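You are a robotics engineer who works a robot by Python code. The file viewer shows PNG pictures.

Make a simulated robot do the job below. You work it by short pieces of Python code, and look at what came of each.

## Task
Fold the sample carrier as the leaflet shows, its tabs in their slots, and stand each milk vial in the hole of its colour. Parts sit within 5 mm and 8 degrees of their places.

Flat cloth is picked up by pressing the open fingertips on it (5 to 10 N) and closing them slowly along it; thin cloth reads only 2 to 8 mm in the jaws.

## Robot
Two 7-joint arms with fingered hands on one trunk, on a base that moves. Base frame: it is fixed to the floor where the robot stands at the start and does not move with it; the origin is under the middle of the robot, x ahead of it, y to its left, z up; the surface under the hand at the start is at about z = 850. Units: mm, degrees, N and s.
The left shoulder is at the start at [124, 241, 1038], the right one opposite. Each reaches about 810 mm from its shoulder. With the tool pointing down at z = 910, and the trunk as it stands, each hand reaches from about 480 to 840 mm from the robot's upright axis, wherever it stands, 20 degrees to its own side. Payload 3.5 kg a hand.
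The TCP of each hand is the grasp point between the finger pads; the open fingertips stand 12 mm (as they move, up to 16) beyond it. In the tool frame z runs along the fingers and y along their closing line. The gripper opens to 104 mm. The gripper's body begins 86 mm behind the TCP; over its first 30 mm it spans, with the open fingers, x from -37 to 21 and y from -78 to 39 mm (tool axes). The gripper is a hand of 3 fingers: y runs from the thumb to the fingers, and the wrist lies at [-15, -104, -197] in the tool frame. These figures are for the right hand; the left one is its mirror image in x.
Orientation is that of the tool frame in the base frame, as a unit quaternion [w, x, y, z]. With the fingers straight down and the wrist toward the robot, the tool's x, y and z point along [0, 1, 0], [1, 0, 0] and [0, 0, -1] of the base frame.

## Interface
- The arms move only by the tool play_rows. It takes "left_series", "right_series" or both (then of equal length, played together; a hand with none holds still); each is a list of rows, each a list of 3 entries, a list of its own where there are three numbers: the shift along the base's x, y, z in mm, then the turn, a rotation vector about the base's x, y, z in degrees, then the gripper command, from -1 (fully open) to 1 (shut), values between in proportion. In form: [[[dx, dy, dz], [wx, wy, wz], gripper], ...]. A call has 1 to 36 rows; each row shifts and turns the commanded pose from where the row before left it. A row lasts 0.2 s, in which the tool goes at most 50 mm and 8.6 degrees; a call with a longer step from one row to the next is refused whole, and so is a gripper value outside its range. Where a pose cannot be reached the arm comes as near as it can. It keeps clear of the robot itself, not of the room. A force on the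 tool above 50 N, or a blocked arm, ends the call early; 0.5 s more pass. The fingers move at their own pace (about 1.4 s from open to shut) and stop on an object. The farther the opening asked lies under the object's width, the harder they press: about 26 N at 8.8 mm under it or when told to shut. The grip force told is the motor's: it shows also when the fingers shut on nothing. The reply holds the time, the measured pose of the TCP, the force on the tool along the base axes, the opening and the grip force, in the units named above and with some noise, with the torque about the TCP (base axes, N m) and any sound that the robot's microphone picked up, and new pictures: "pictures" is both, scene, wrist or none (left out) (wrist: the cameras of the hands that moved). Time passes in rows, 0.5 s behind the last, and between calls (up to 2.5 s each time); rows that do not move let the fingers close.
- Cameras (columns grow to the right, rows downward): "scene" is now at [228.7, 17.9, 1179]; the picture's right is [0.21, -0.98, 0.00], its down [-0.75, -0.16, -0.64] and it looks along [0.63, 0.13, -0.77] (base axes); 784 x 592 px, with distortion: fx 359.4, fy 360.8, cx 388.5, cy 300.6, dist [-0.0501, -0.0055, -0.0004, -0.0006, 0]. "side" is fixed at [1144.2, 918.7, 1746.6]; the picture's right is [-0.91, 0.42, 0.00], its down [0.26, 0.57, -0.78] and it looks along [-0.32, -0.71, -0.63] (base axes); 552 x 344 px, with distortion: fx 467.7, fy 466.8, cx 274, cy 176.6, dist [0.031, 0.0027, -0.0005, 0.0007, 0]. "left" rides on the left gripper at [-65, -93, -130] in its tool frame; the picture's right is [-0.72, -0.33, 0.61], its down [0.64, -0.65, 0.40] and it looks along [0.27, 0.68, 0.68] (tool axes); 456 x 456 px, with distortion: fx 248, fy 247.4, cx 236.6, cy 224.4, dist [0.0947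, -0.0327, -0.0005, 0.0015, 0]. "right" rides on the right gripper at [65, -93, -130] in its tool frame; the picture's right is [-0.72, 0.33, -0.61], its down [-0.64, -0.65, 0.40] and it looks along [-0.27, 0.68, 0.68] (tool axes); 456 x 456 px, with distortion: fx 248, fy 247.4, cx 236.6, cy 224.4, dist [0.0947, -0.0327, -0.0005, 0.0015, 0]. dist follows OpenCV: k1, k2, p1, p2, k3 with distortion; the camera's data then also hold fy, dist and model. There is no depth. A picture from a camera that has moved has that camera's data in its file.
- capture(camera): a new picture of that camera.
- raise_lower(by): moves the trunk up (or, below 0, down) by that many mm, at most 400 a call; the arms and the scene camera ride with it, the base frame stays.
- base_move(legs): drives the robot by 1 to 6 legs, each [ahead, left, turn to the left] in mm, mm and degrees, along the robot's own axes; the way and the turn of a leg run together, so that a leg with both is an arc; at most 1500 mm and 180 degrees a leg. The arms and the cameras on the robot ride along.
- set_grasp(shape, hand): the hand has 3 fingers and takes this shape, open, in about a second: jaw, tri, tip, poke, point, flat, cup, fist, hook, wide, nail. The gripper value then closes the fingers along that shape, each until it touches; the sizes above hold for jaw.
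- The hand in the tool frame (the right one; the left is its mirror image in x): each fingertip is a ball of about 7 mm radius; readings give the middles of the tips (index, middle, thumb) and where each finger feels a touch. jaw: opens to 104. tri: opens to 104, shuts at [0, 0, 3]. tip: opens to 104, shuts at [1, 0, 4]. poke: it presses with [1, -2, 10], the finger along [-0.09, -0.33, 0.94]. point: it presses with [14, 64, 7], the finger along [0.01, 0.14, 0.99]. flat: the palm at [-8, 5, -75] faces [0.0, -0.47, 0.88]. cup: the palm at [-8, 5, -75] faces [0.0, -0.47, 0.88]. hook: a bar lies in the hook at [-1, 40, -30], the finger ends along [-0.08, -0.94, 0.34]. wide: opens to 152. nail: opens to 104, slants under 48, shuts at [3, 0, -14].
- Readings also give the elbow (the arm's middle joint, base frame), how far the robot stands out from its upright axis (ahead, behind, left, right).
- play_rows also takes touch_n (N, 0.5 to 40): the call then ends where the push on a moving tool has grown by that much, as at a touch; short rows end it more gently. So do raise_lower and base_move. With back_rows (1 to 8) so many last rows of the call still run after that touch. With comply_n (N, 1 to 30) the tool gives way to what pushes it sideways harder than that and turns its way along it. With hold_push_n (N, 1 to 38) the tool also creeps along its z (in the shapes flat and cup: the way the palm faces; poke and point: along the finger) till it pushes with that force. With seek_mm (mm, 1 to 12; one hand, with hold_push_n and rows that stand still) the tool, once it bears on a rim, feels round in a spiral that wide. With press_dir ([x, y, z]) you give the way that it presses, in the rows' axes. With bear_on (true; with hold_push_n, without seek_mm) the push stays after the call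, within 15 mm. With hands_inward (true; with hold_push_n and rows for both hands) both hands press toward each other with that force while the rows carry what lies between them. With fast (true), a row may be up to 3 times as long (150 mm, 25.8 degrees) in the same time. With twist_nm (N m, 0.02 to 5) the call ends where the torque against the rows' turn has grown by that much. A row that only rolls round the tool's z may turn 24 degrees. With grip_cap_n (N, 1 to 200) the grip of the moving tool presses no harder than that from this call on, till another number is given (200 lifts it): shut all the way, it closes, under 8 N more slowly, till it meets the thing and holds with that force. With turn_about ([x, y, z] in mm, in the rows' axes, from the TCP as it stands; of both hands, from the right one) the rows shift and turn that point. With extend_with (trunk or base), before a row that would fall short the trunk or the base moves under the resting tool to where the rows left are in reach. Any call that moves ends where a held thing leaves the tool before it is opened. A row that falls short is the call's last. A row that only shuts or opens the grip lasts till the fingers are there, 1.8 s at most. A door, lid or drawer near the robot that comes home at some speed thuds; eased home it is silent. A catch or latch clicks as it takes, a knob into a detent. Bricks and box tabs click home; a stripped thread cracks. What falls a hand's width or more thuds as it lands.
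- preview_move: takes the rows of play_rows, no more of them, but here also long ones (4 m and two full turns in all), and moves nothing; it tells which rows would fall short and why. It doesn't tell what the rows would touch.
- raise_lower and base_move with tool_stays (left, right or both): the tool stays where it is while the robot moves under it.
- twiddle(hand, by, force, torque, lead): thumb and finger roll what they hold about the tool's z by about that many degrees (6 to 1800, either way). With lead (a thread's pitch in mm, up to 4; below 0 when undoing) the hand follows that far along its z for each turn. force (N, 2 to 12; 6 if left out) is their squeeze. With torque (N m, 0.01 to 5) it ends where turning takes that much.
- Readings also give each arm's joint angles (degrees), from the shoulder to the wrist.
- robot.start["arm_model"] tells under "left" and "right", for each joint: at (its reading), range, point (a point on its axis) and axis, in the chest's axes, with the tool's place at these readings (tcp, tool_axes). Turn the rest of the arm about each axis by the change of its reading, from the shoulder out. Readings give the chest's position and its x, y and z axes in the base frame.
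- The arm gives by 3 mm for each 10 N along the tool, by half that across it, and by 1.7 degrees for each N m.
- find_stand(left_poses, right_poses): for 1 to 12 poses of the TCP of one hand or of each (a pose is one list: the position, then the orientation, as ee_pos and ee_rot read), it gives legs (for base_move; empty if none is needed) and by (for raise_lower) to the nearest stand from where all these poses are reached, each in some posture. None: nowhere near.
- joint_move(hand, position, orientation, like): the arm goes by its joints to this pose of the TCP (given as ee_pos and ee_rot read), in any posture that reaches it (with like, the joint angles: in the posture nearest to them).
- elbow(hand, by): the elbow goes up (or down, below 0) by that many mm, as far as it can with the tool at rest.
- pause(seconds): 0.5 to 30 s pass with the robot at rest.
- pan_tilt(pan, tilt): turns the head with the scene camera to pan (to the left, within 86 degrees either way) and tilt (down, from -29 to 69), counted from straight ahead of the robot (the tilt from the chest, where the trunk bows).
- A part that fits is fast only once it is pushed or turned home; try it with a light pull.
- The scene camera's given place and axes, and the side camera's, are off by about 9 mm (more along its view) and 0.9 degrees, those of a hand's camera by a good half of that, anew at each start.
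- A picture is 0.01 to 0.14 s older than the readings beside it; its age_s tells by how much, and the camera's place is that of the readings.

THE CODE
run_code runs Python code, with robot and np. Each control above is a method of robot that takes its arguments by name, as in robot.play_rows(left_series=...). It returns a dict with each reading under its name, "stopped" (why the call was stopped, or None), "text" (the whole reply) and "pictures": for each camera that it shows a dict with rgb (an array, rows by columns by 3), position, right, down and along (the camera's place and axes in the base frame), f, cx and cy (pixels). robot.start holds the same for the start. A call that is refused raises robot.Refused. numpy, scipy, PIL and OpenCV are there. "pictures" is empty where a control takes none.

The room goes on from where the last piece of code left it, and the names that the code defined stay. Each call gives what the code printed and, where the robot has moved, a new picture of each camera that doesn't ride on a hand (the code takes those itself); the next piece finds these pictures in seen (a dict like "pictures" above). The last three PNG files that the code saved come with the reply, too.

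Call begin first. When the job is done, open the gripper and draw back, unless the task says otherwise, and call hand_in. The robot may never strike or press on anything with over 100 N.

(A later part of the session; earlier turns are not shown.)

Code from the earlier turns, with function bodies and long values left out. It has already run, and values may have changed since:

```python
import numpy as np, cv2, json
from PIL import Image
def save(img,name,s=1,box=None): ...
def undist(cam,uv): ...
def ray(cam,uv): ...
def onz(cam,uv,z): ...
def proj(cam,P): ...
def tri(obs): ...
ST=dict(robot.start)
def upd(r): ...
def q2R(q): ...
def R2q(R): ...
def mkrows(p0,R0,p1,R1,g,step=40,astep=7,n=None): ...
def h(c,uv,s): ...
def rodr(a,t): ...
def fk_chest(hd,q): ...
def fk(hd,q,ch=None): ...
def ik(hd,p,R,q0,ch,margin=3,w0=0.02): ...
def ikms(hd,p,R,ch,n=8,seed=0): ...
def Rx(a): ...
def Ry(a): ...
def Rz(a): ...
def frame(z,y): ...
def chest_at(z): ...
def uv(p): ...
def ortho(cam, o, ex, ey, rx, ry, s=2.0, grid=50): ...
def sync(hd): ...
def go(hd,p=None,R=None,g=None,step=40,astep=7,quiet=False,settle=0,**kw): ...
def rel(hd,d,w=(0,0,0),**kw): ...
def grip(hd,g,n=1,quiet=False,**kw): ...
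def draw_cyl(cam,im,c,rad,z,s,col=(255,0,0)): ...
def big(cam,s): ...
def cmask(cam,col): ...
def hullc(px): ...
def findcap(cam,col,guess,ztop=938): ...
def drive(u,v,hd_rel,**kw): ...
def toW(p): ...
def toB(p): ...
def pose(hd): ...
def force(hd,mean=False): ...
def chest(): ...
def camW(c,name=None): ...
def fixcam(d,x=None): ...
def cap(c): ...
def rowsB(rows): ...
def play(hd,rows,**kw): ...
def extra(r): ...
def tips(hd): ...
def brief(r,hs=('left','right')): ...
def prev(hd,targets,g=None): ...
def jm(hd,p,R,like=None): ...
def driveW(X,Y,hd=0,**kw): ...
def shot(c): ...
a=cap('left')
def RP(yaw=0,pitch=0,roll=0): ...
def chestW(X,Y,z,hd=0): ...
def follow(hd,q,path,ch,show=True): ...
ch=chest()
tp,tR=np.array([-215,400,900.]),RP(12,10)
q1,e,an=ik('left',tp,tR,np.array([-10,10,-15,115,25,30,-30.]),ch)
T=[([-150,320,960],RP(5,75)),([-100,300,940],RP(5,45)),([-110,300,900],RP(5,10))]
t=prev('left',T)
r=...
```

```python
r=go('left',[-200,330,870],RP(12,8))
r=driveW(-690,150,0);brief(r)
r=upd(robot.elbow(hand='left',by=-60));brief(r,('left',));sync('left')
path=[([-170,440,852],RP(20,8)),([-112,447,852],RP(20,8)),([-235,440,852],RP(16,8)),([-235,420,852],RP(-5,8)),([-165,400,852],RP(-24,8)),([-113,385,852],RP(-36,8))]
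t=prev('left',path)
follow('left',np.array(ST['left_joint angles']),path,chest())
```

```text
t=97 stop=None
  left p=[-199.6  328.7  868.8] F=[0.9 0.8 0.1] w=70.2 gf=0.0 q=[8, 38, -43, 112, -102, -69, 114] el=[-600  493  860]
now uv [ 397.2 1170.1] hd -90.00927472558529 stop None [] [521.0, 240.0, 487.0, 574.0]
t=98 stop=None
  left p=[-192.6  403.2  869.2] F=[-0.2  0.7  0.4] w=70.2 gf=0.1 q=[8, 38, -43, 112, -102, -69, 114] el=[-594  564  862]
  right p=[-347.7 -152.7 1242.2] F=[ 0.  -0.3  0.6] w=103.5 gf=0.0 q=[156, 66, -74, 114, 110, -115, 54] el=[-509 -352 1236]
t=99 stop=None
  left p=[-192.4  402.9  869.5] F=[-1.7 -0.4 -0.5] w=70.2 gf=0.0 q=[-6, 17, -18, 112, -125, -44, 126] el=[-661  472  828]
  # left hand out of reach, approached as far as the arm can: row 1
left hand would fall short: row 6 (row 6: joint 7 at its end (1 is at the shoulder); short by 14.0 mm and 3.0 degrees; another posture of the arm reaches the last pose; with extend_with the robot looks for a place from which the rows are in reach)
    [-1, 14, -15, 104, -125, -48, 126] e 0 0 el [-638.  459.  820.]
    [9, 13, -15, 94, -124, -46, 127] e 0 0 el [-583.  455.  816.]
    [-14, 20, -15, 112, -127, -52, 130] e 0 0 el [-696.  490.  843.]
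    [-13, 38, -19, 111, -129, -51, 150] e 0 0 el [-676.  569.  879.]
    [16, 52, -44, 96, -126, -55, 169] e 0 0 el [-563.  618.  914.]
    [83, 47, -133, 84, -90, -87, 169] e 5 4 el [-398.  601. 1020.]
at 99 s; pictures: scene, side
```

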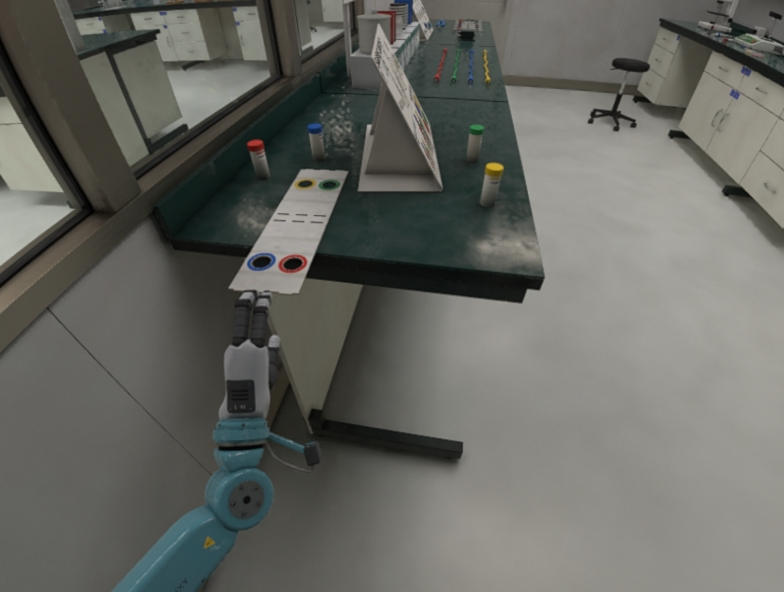

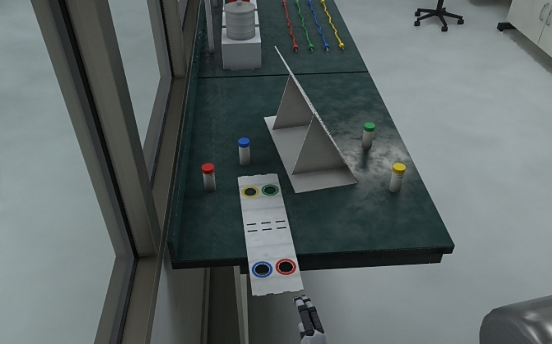

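```python
BC,BY=np.array([92,461,0.]),3.7
PL=np.array([-199,-47,0.])
P0=BC+Rz(BY)@PL;print(P0)
def blankcorners(P,by):
    c=np.array([P[0],P[1],0])-Rz(by)@PL
    return c,[c+Rz(by)@np.array([sx*223,sy*61,0]) for sx,sy in((1,1),(1,-1))]
Y0=62
way=[((P0[0],P0[1]),3.7),((-170,400),3.7),((-230,400),0),((-235,400),-12),((-225,400),-24),((-190,400),-36),((-140,395),-52),((-85,385),-70),((-25,372),-90)]
path=[([P0[0]-25,P0[1]-45,852],RP(Y0,5))]
for P,by in way:
    c,cs=blankcorners(P,by);print(by,c[:2],cs[0][:2],cs[1][:2]);path.append(([P[0],P[1],852],RP(Y0+by-3.7,5)))
t=prev('left',[([-190,330,852],RP(45,5))]+path)
follow('left',np.array(ST['left_joint angles']),path,chest())
```

```text
[-103.6  401.3    0. ]
3.7 [ 92. 461.] [310.6 536.3] [318.5 414.5]
3.7 [ 25.6 459.7] [244.2 535. ] [252.  413.3]
0 [-31. 447.] [192. 508.] [192. 386.]
-12 [-30.6 404.6] [200.2 417.9] [174.9 298.6]
-24 [-24.1 362. ] [204.4 327. ] [154.8 215.6]
-36 [ -1.4 321.1] [214.9 239.3] [143.2 140.6]
-52 [ 19.6 267.1] [204.9 129. ] [108.8  53.8]
-70 [ 27.2 214.1] [160.8  25.4] [ 46.2 -16.3]
-90 [ 22. 173.] [ 83. -50.] [-39. -50.]
left hand would fall short: row 11 (row 11: joint 7 at its end (1 is at the shoulder); short by 20.0 mm and 6.0 degrees; another posture of the arm reaches the last pose; with extend_with the robot looks for a place from which the rows are in reach)
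    [30, -19, -14, 55, -136, -92, 103] e 0 0 el [-482.  289.  852.]
    [33, -15, -11, 54, -133, -88, 106] e 0 0 el [-466.  312.  851.]
    [18, -14, -15, 74, -135, -85, 101] e 0 0 el [-538.  314.  826.]
    [4, -11, -19, 89, -136, -82, 101] e 0 0 el [-609.  328.  817.]
    [-2, -3, -22, 98, -133, -74, 106] e 0 0 el [-643.  366.  814.]
    [-4, 5, -23, 102, -130, -66, 112] e 0 0 el [-655.  408.  816.]
    [-1, 13, -23, 102, -126, -58, 121] e 0 0 el [-637.  449.  817.]
    [8, 23, -26, 97, -125, -51, 136] e 0 0 el [-594.  501.  829.]
    [23, 33, -36, 84, -130, -49, 161] e 0 0 el [-527.  543.  859.]
    [73, 40, -111, 69, -90, -75, 169] e 11 8 el [-386.  565.  981.]
at 99 s; pictures: scene, side
```

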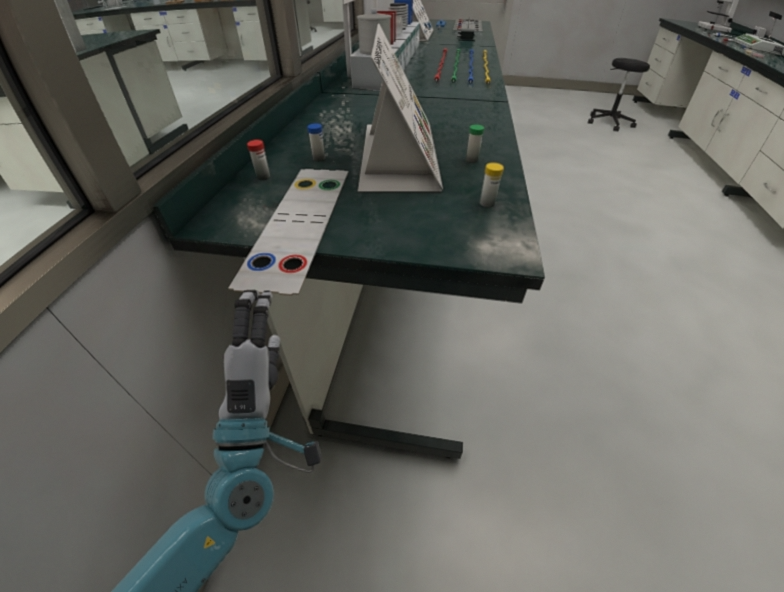

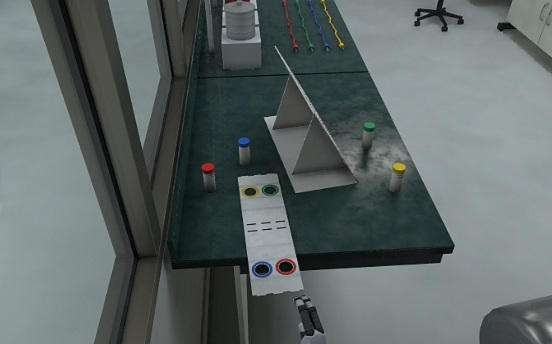

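```python
Y0=70
r=go('left',[-190,330,853],RP(45,6),g=0.2)
r=go('left',[P0[0]-15,P0[1]-45,852.5],RP(Y0,6),settle=2)
a=cap('left');s=cap('scene')
def mark(cam,pts,s=2,col=(255,0,255),im=None,lines=None):
    if im is None: im=big(cam,s)
    for p in (proj(cam,pts)+0.5)*s-0.5:
        cv2.drawMarker(im,(int(round(p[0])),int(round(p[1]))),col,cv2.MARKER_CROSS,8,1)
    return im
cor=[BC+Rz(BY)@np.array([-220,y,0])+[0,0,853] for y in(-60.5,60.5)]
Image.fromarray(mark(a,np.vstack([tips('left'),cor,[P0+[0,0,850]]]))).save('a.png')
save(s,'b.png',4,(200,220,420,400))
```

```text
t=102 stop=None
  left p=[-189.6  330.   854.4] F=[0.5 0.3 0.5] w=41.4 gf=0.1 q=[20, 5, -49, 85, -112, -94, 92] el=[-534  394  817]
t=103 stop=None
  left p=[-118.4  356.3  853.4] F=[ 0.5 -0.  -0.8]m w=40.6 gf=0.0 q=[47, -12, -44, 37, -100, -114, 99] el=[-411  313  882]
at 103 s; pictures: scene, side, a.png, b.png
```

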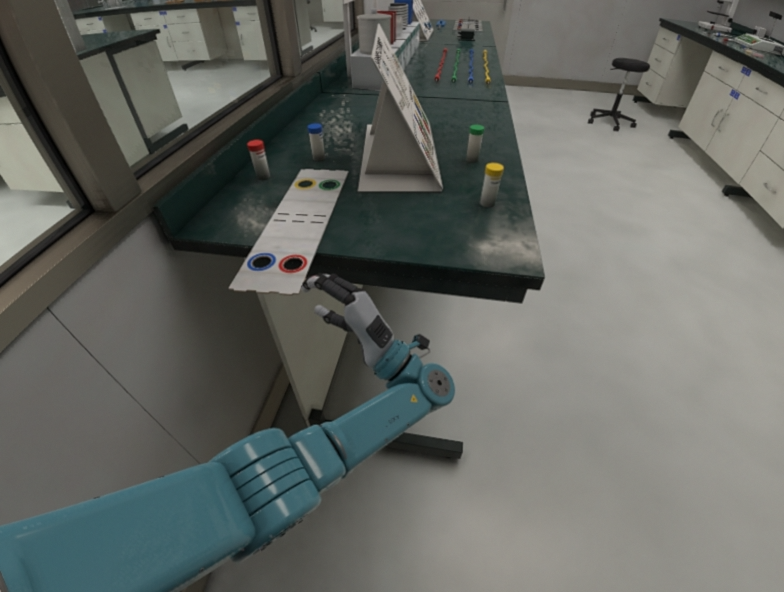

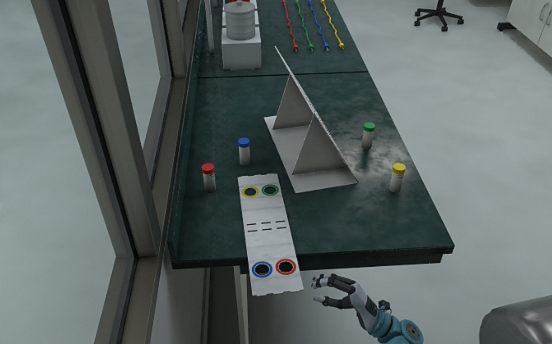

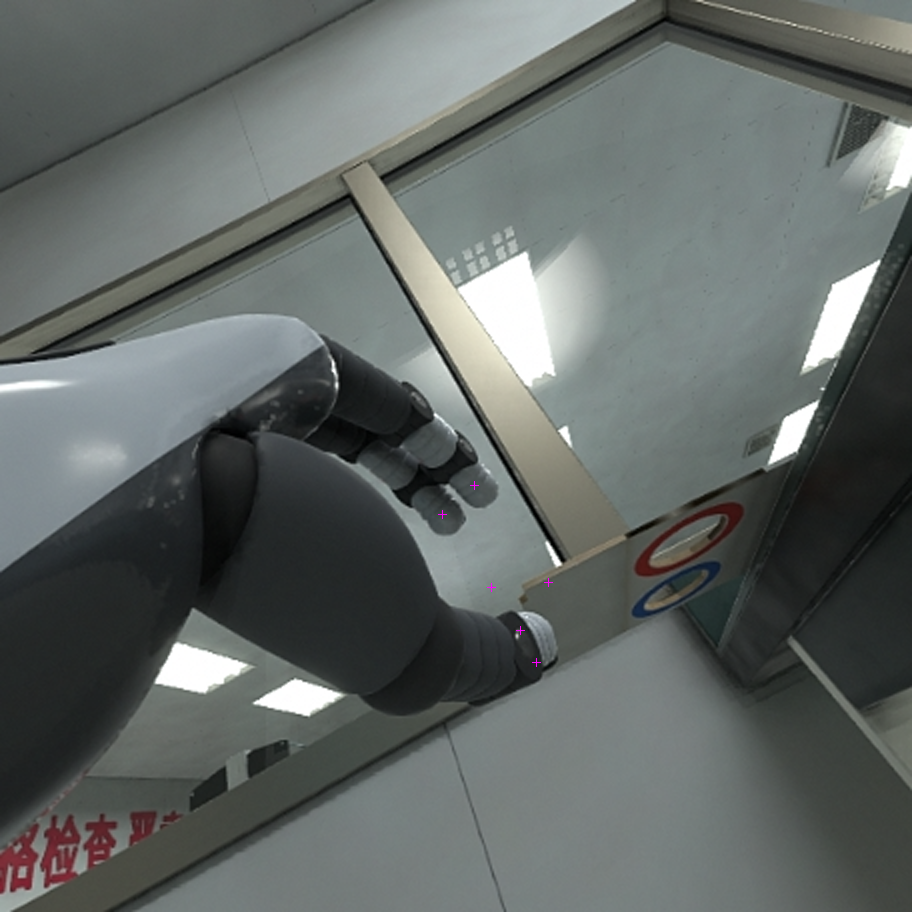

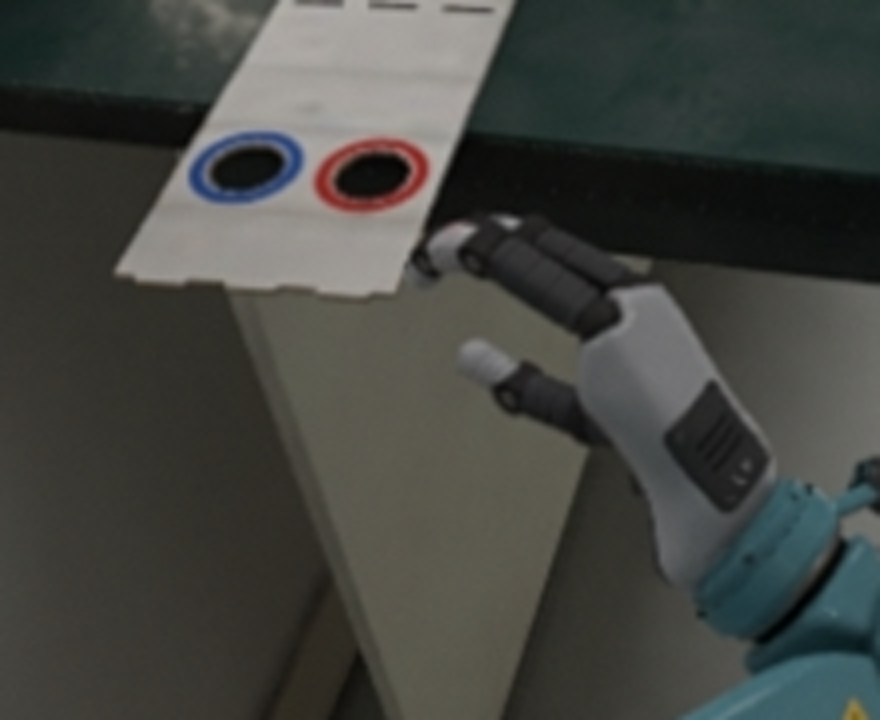

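```python
r=go('left',[P0[0]-1,P0[1]-1,852],RP(Y0,6),step=12,settle=2)
a=cap('left')
r=grip('left',0.75)
r=grip('left',1,n=3,grip_cap_n=15);print(tips('left'))
b=cap('left');s=cap('scene')
save(np.hstack([a['rgb'][150:400,150:400],b['rgb'][150:400,150:400]]),'a.png',3)
save(s,'b.png',4,(200,150,420,400))
```

```text
t=104 stop=None
  left p=[-103.   400.4  852.8] F=[ 0.1  0.1 -0.2]m w=40.6 gf=0.1 q=[48, -4, -48, 42, -92, -112, 99] el=[-403  351  880]
t=106 stop=None
  left p=[-103.   400.4  852.8] F=[-0.  -0.  -0.1]m w=12.1 gf=0.1 q=[48, -4, -48, 42, -92, -112, 99] el=[-403  351  880]
t=107 stop=None
  left p=[-103.   400.5  852.8] F=[ 0.2 -0.3  0.2]m w=0.0 gf=15.1 q=[48, -4, -48, 42, -92, -112, 99] el=[-403  351  880]
     touch [[-96.2, 402.6, 853.7], [-111.3, 408.8, 853.7], [-102.2, 402.1, 851.0]]
[[ -95.6  402.9  858.8]
 [-111.2  408.1  859.1]
 [-102.1  401.8  845.9]]
at 107 s; pictures: scene, side, a.png, b.png
```

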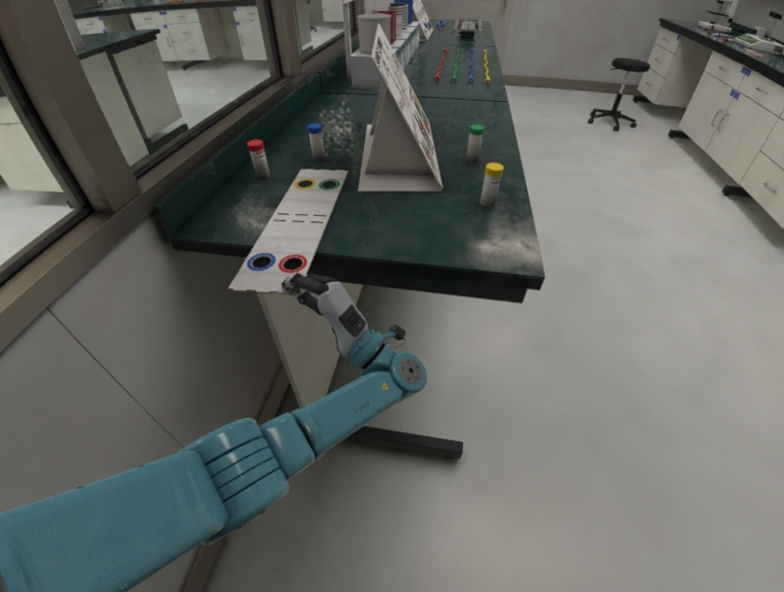

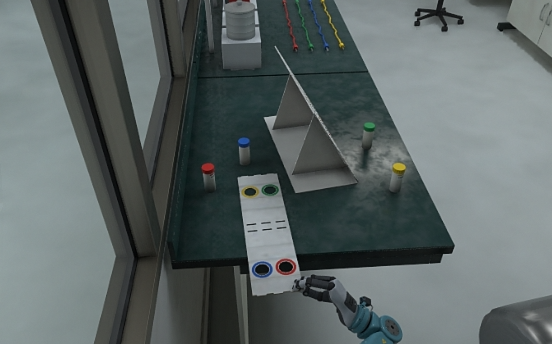

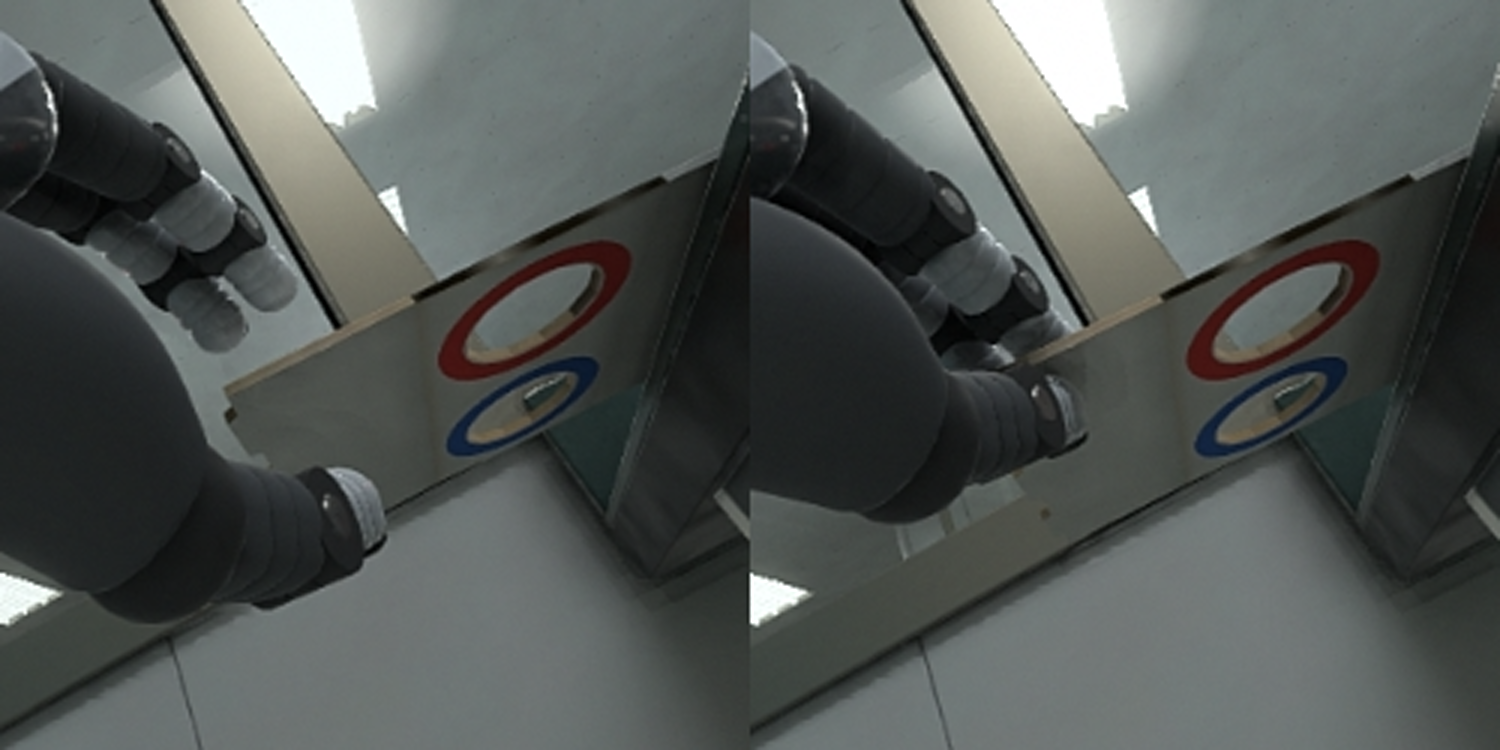

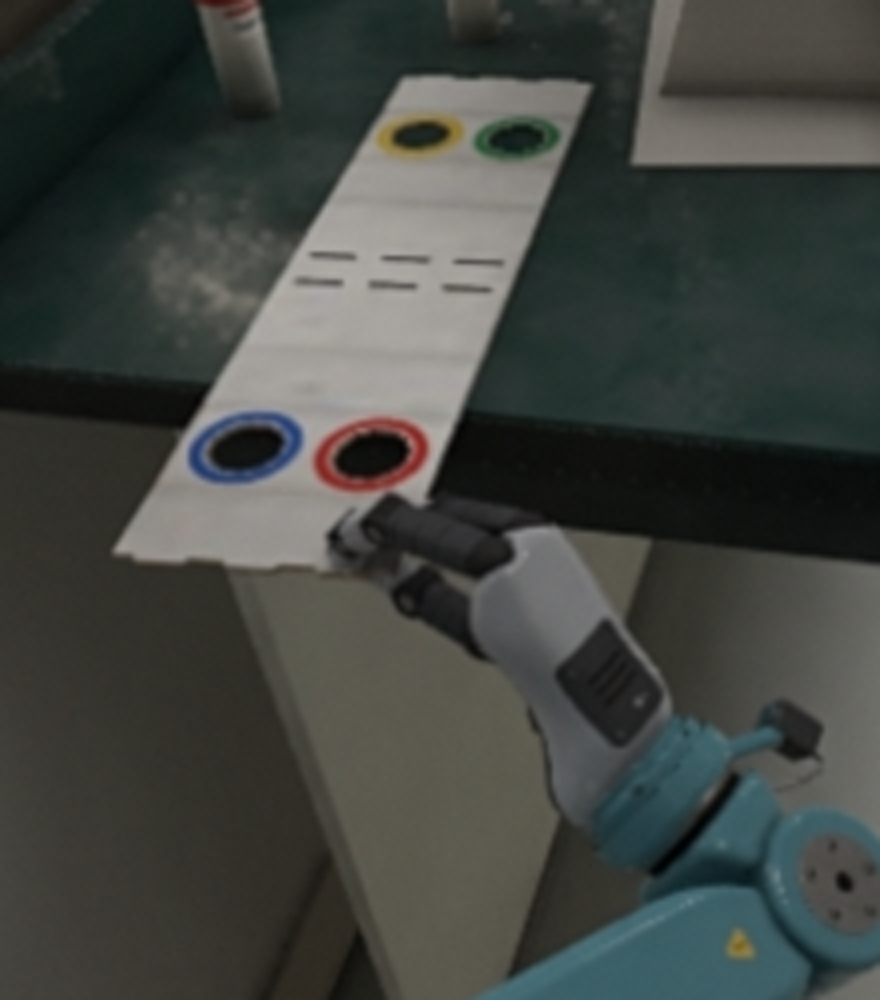

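```python
r=grip('left',1,n=1,grip_cap_n=20,quiet=True)
def carry(i,z=853.5):
    P,by=way[i];return go('left',[P[0],P[1],z],RP(Y0+by-3.7,6),step=10,astep=2.5)
r=carry(1)
a=cap('scene')
r=carry(2);r=carry(3)
s=cap('scene')
Image.fromarray(np.hstack([ortho(v,[0,0,853],[0,-1,0],[1,0,0],(-600,-200),(-300,340),s=1.5) for v in(a,s)])).save('b.png')
```

```text
t=110 stop=None
  left p=[-170.   399.8  854.9] F=[-0.2  0.3  0.2] w=0.0 gf=19.9 q=[36, 4, -52, 67, -98, -116, 86] el=[-454  393  845]
     touch [[-167.0, 403.1, 856.9], [-179.0, 406.5, 856.3], [-170.2, 402.2, 852.9]]
t=112 stop=None
  left p=[-230.1  399.2  853.4] F=[0.4 0.1 0.3] w=0.0 gf=20.2 q=[21, 6, -45, 84, -111, -109, 82] el=[-529  403  817]
     touch [[-226.3, 401.9, 854.9], [-238.5, 408.0, 854.4], [-230.3, 402.4, 852.2]]
t=113 stop=None
  left p=[-234.8  399.7  853.4] F=[0.6 0.1 0. ] w=0.0 gf=20.8 q=[16, 14, -49, 94, -109, -102, 87] el=[-556  442  817]
     touch [[-229.0, 400.2, 854.4], [-241.7, 409.3, 853.9], [-234.8, 402.1, 852.5]]
at 113 s; pictures: scene, side, b.png
```

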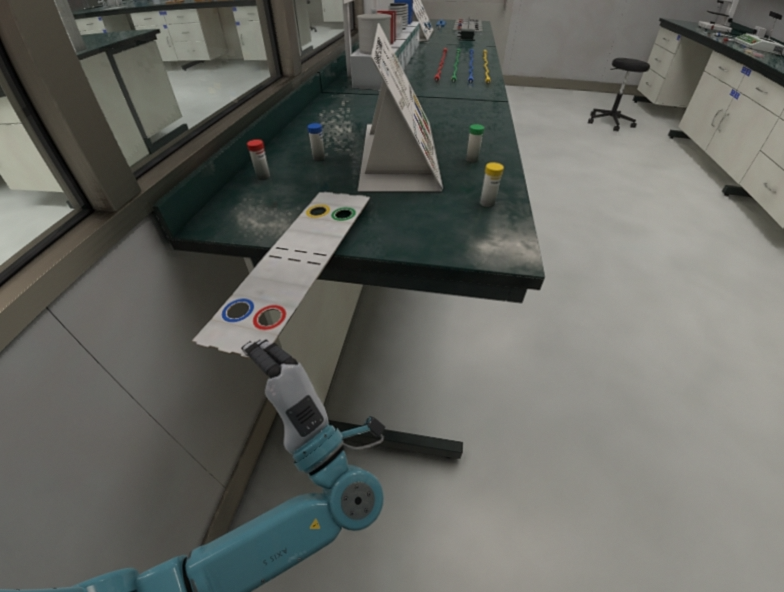

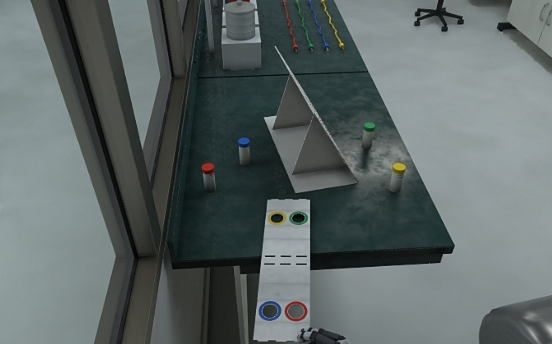

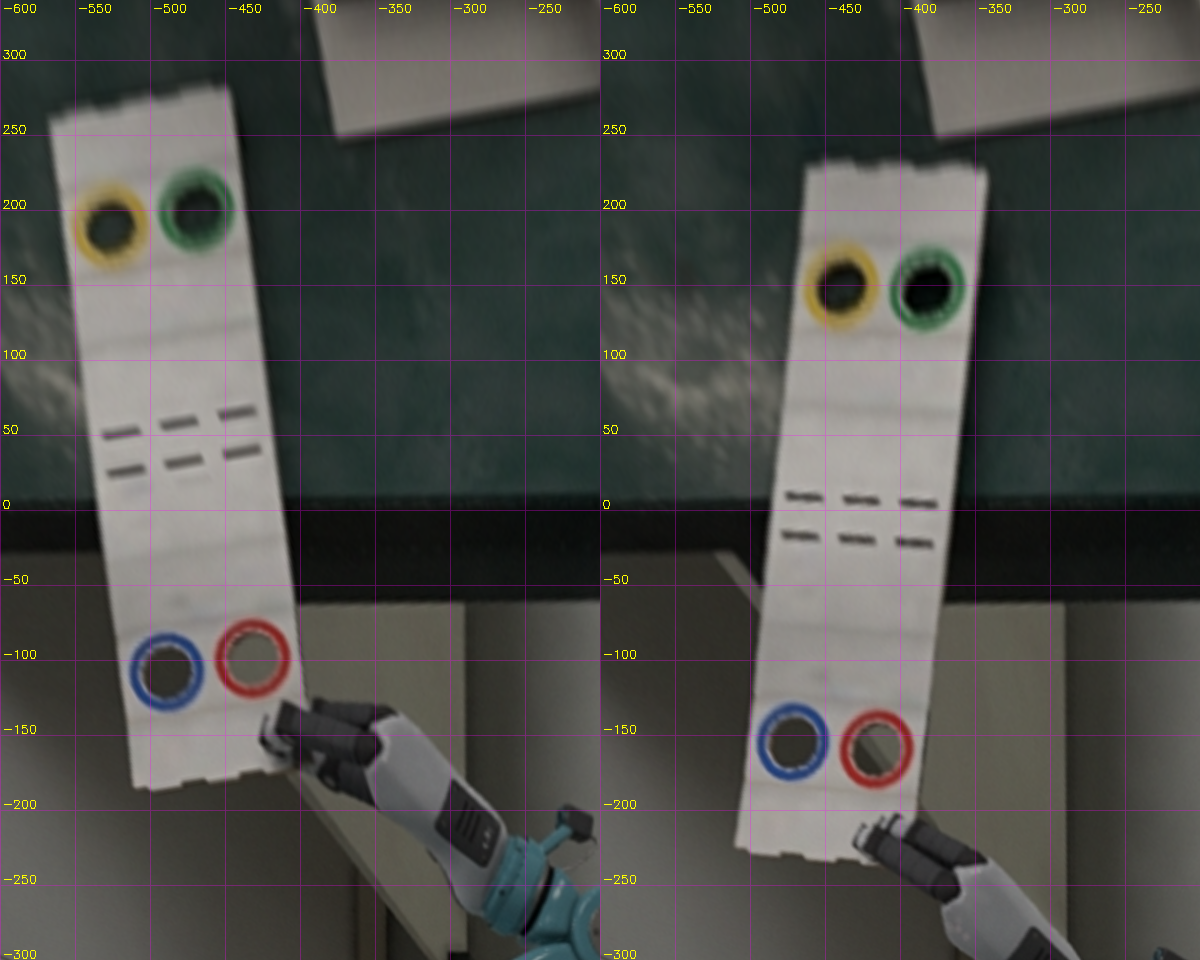

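```python
def carry2(P,by,z=853.5): return go('left',[P[0],P[1],z],RP(Y0+by-3.7,6),step=10,astep=2.5)
r=carry2((-245,400),-16)
r=carry2((-238,400),-30)
a=cap('scene')
r=carry2((-205,400),-44)
s=cap('scene')
Image.fromarray(np.hstack([ortho(v,[0,0,853],[0,-1,0],[1,0,0],(-560,-60),(-300,300),s=1.5) for v in(a,s)])).save('b.png')
```

```text
t=114 stop=None
  left p=[-244.5  399.8  855.1] F=[-0.3 -0.1  0.3] w=0.0 gf=19.9 q=[11, 14, -46, 98, -112, -98, 89] el=[-580  448  814]
     touch [[-240.0, 401.2, 857.1], [-249.6, 409.5, 856.3], [-244.1, 404.0, 854.4]]
t=116 stop=None
  left p=[-237.   399.9  853.3] F=[ 0.7 -0.6  0.6] w=0.0 gf=20.3 q=[9, 24, -49, 104, -108, -90, 97] el=[-595  496  828]
     touch [[-233.4, 401.9, 854.9], [-239.0, 411.3, 855.3], [-234.7, 403.1, 851.8]]
t=117 stop=None
  left p=[-205.4  400.2  855. ] F=[ 0.3 -0.6  0.3] w=0.0 gf=19.9 q=[12, 32, -50, 106, -104, -81, 107] el=[-575  536  847]
     touch [[-200.2, 396.3, 856.9], [-206.0, 413.3, 856.5], [-204.2, 401.2, 853.5]]
at 117 s; pictures: scene, side, b.png
```

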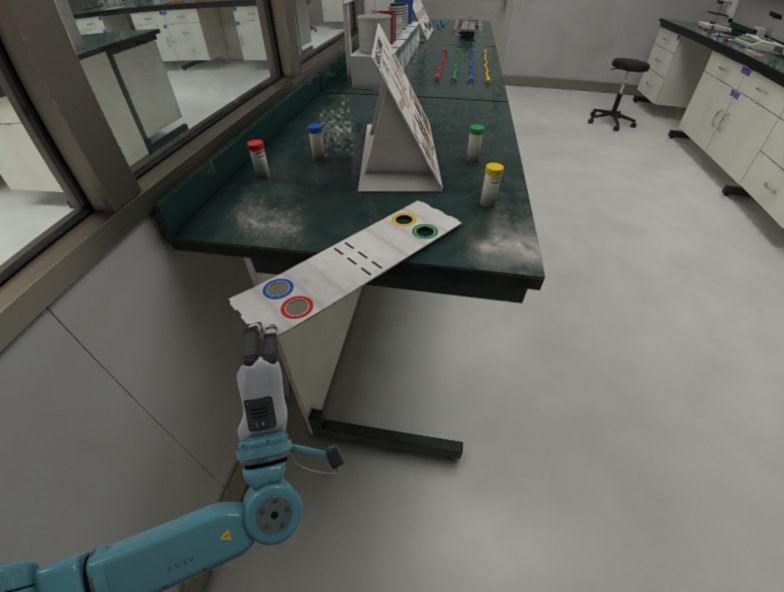

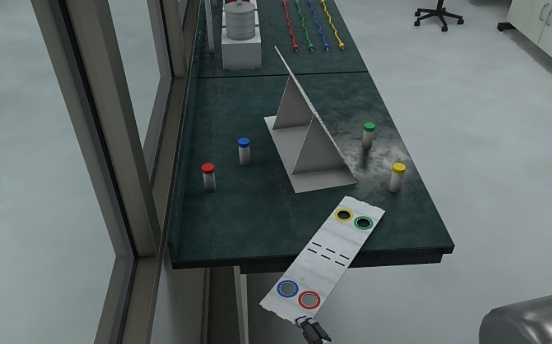

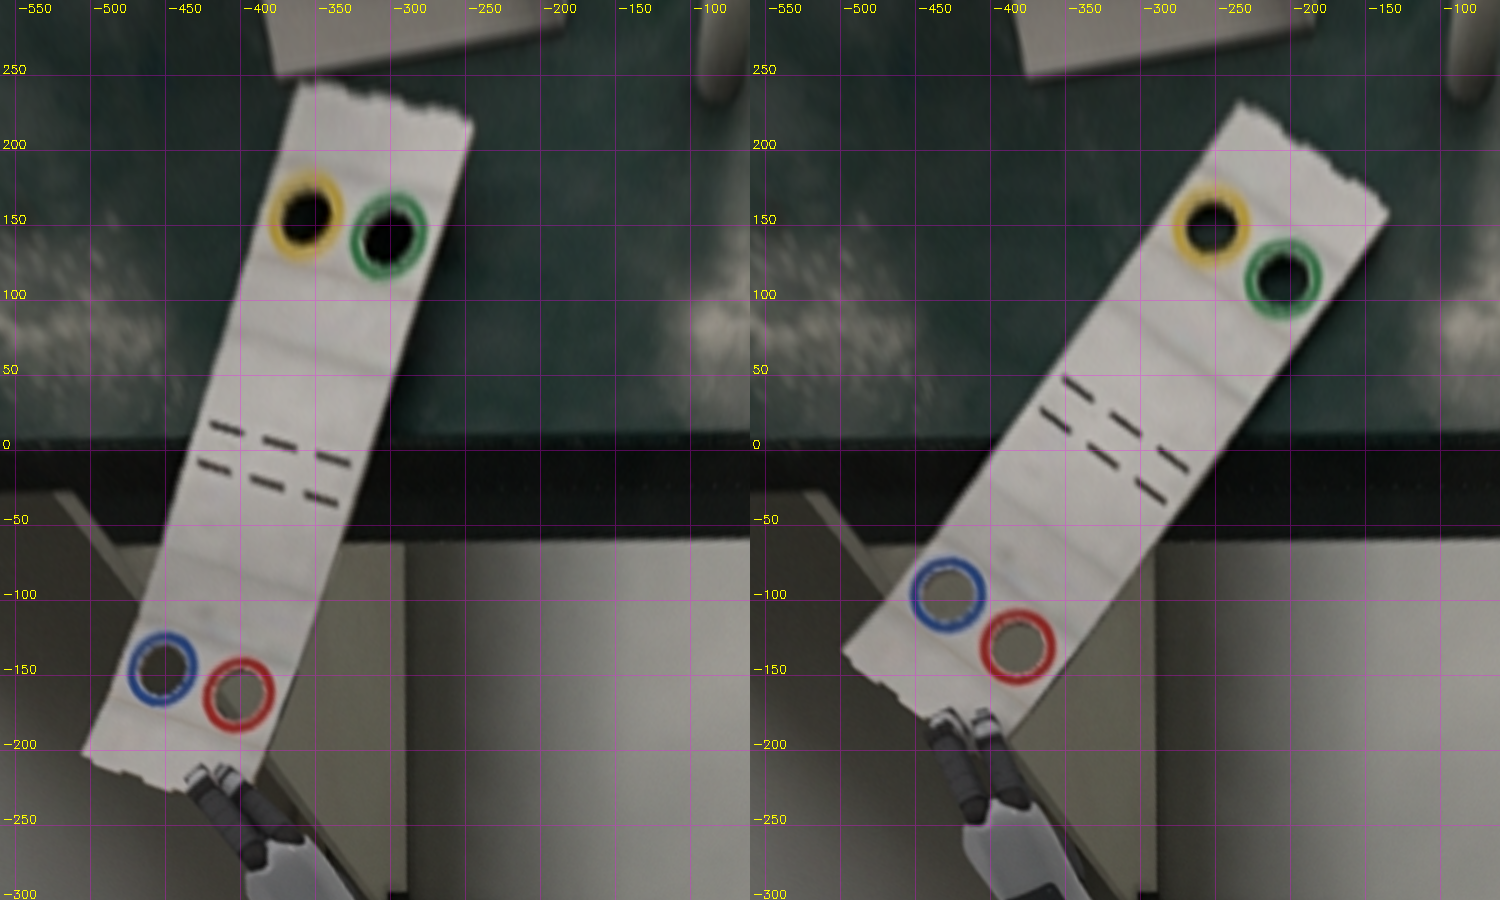

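```python
r=carry2((-160,395),-60,z=853)
r=carry2((-95,385),-78,z=853)
a=cap('scene')
Image.fromarray(np.hstack([ortho(v,[0,0,853],[0,-1,0],[1,0,0],(-500,100),(-200,300),s=2) for v in(a,)])).save('b.png')
```

```text
t=119 stop=None
  left p=[-158.6  395.5  852.6] F=[ 1.1  0.7 -0.4] w=0.0 gf=19.9 q=[18, 40, -51, 102, -102, -70, 124] el=[-554  570  871]
     touch [[-153.5, 388.0, 853.5], [-155.7, 408.1, 855.3], [-157.2, 394.8, 851.5]]
t=121 stop=None
  left p=[-92.8 385.2 854.1] F=[-0.3  0.5 -0.2] w=0.0 gf=20.0 q=[32, 43, -57, 88, -110, -59, 151] el=[-502  583  894]
     touch [[-91.0, 376.1, 855.4], [-85.5, 395.6, 856.1], [-91.5, 384.1, 853.1]]
at 121 s; pictures: scene, side, b.png
```

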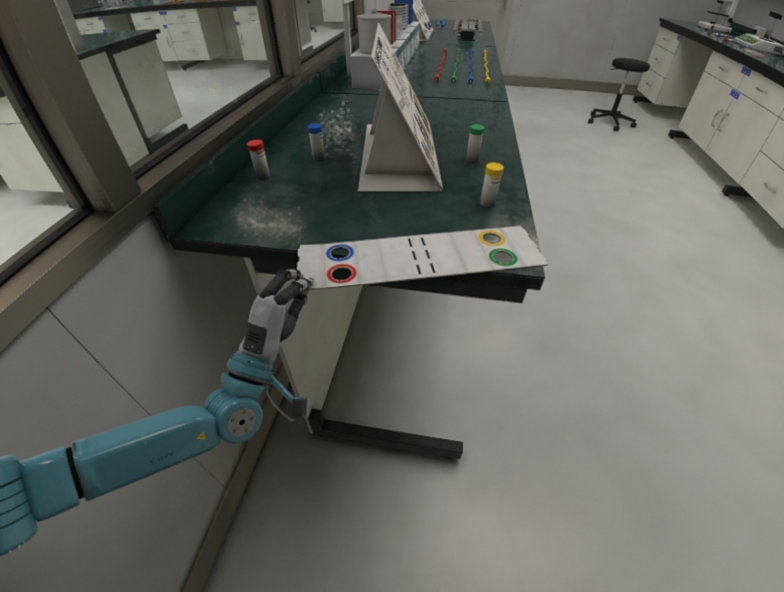

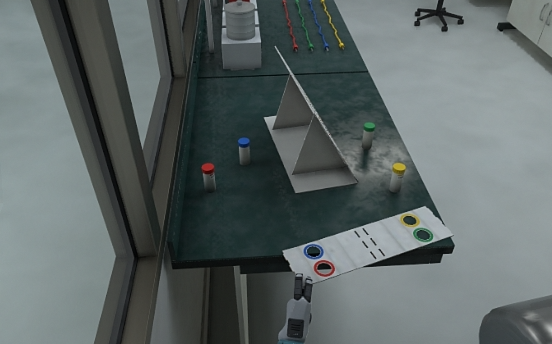

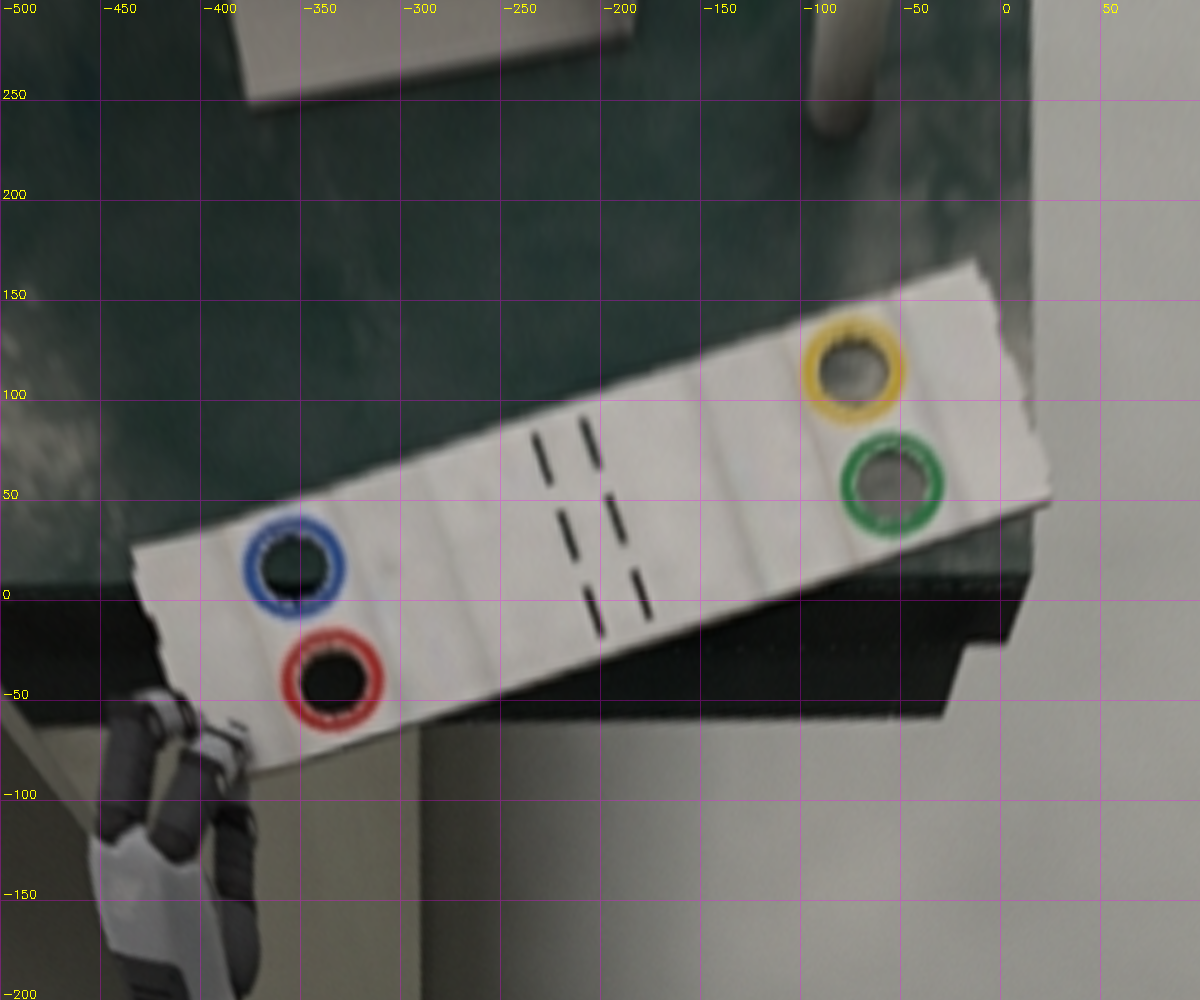

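```python
for hy,P in((-20,(-60,378)),(-25,(-45,374)),(-29,(-28,372))):
    print(hy);t=prev('left',[([P[0],P[1],853],RP(hy,6))])
r=go('left',[-60,378,853],RP(-20,6),step=8,astep=2)
```

```text
-20
every row is in reach
-25
every row is in reach
-29
left hand would fall short: row 1 (row 1: joint 7 at its end (1 is at the shoulder); short by 17.0 mm and 4.0 degrees; another posture of the arm reaches the last pose; with extend_with the robot looks for a place from which the rows are in reach)
t=123 stop=None
  left p=[-59.3 378.1 854.8] F=[-0.1  0.2  0.7] w=0.0 gf=19.9 q=[41, 42, -62, 76, -117, -58, 167] el=[-467  572  903]
     touch [[-58.9, 368.5, 856.5], [-51.1, 387.8, 857.1], [-58.0, 376.6, 853.6]]
at 123 s; pictures: scene, side
```

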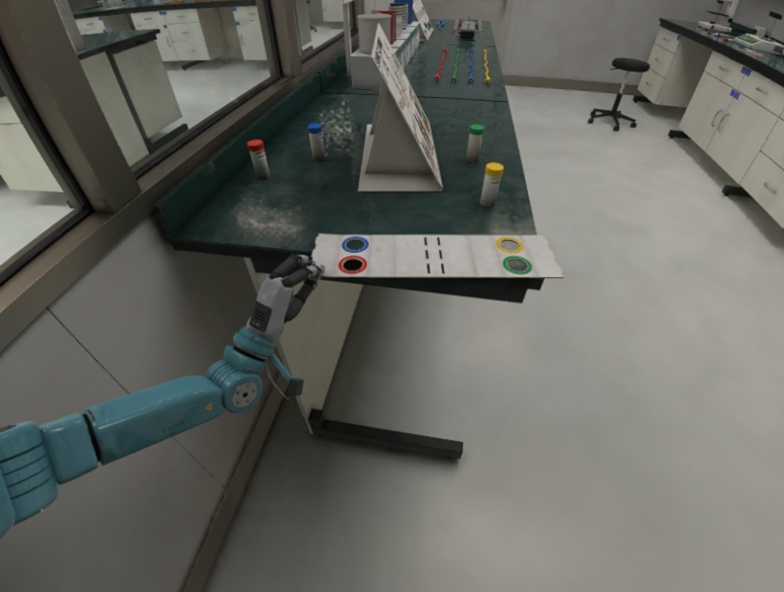

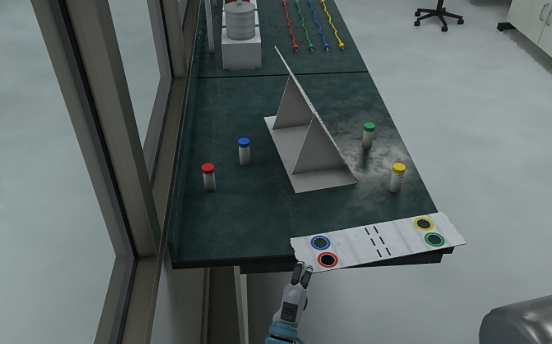

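```python
t=prev('left',[([-31,372,852.5],RP(-24,6))])
r=go('left',[-31,372,852.5],RP(-24,6),step=6,astep=1.5,settle=1)
a=cap('scene');b=cap('left')
Image.fromarray(np.hstack([ortho(v,[0,0,853],[0,-1,0],[1,0,0],(-480,120),(-120,200),s=2.5) for v in(a,)])).save('b.png')
save(b,'a.png',2)
```

```text
every row is in reach
t=124 stop=None
  left p=[-29.6 372.  853.8] F=[0.9 0.1 0.2] w=0.0 gf=19.9 q=[61, 39, -92, 65, -102, -70, 172] el=[-406  564  947]
     touch [[-26.6, 368.1, 856.0], [-20.9, 380.5, 855.8], [-27.4, 372.5, 852.7]]
at 124 s; pictures: scene, side, b.png, a.png
```

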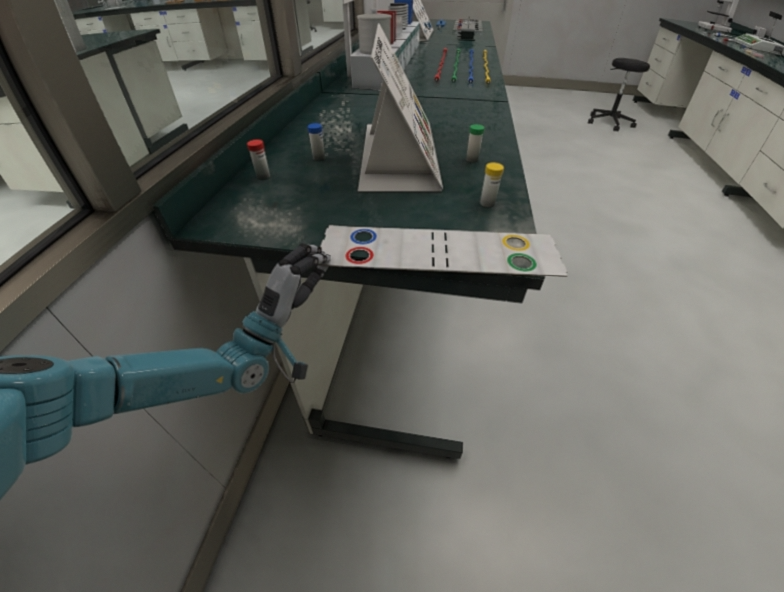

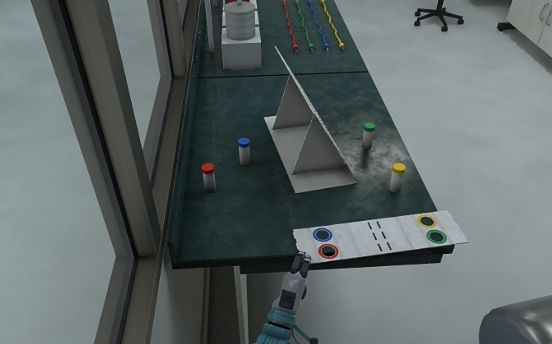

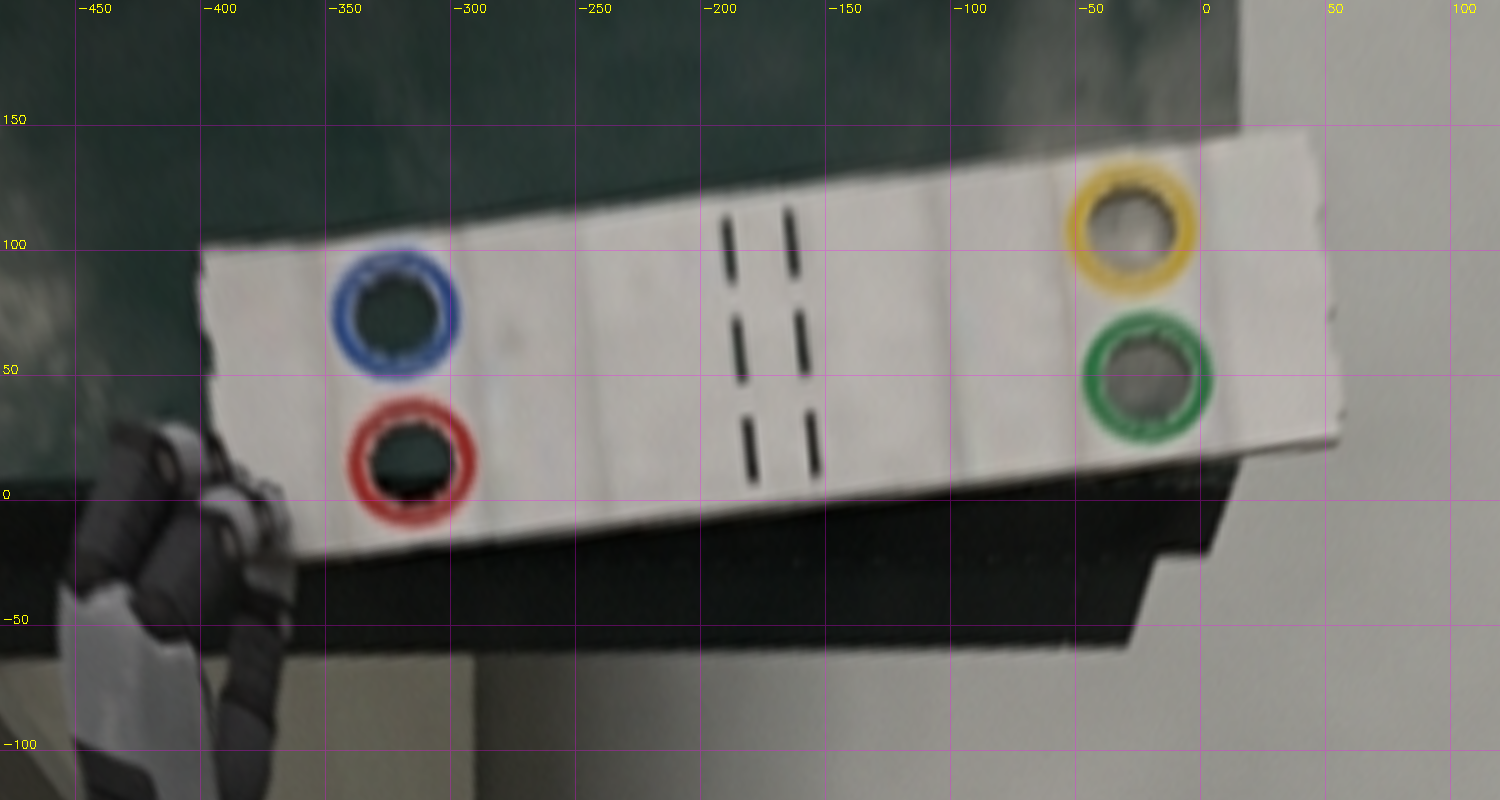

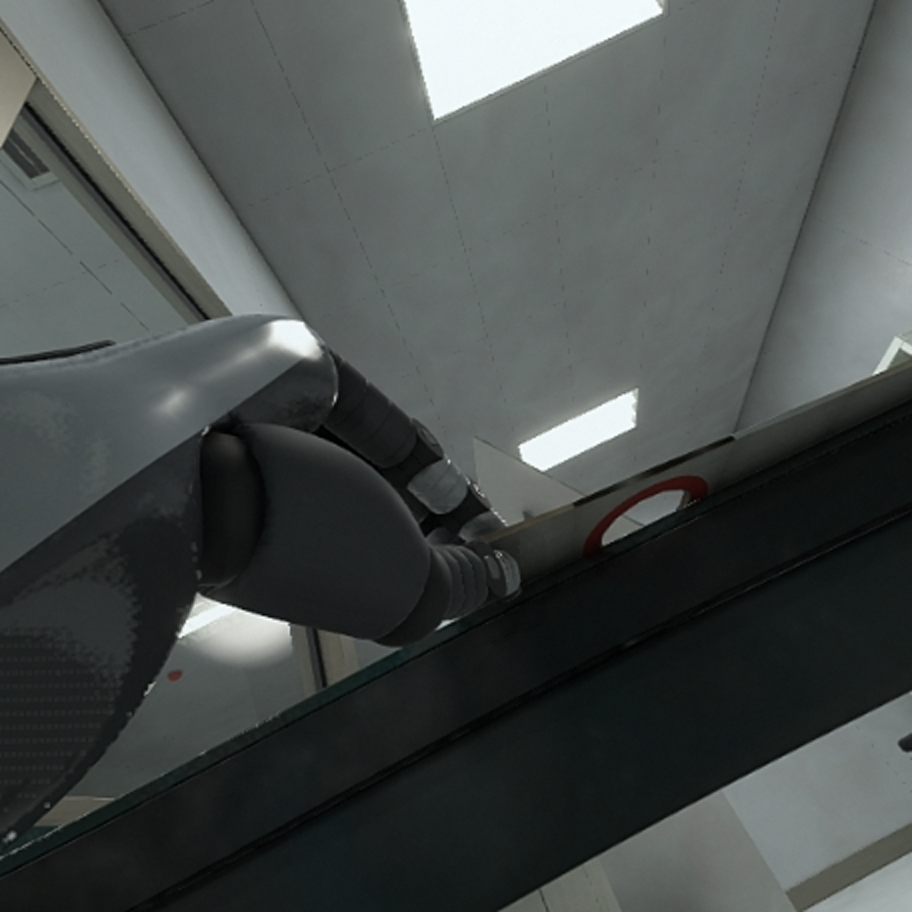

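```python
r=rel('left',[0,0,-1],quiet=True)
r=grip('left',0.3,n=2)
r=go('left',[-100,385,853],RP(-10,6),step=15)
r=go('left',[-130,340,900],RP(5,10))
r=upd(robot.pan_tilt(pan=0,tilt=38))
a=cap('scene')
Image.fromarray(np.hstack([ortho(v,[0,0,853],[0,-1,0],[1,0,0],(-480,120),(-120,200),s=2.5) for v in(a,)])).save('b.png')
```

```text
t=127 stop=None
  left p=[-29. 372. 852.] F=[-0.   0.1  0.3]m w=36.6 gf=0.1 q=[63, 40, -95, 65, -100, -70, 172] el=[-404  564  948]
t=128 stop=None
  left p=[-99.4 385.6 852.3] F=[ 0.6 -0.3 -0.5] w=36.4 gf=0.0 q=[53, 48, -89, 89, -91, -76, 145] el=[-454  599  943]
t=129 stop=None
  left p=[-128.9  338.9  900.7] F=[ 0.4 -0.2  0.4] w=36.8 gf=0.0 q=[50, 43, -84, 110, -77, -85, 110] el=[-446  579  924]
at 130 s; pictures: scene, side, b.png
```

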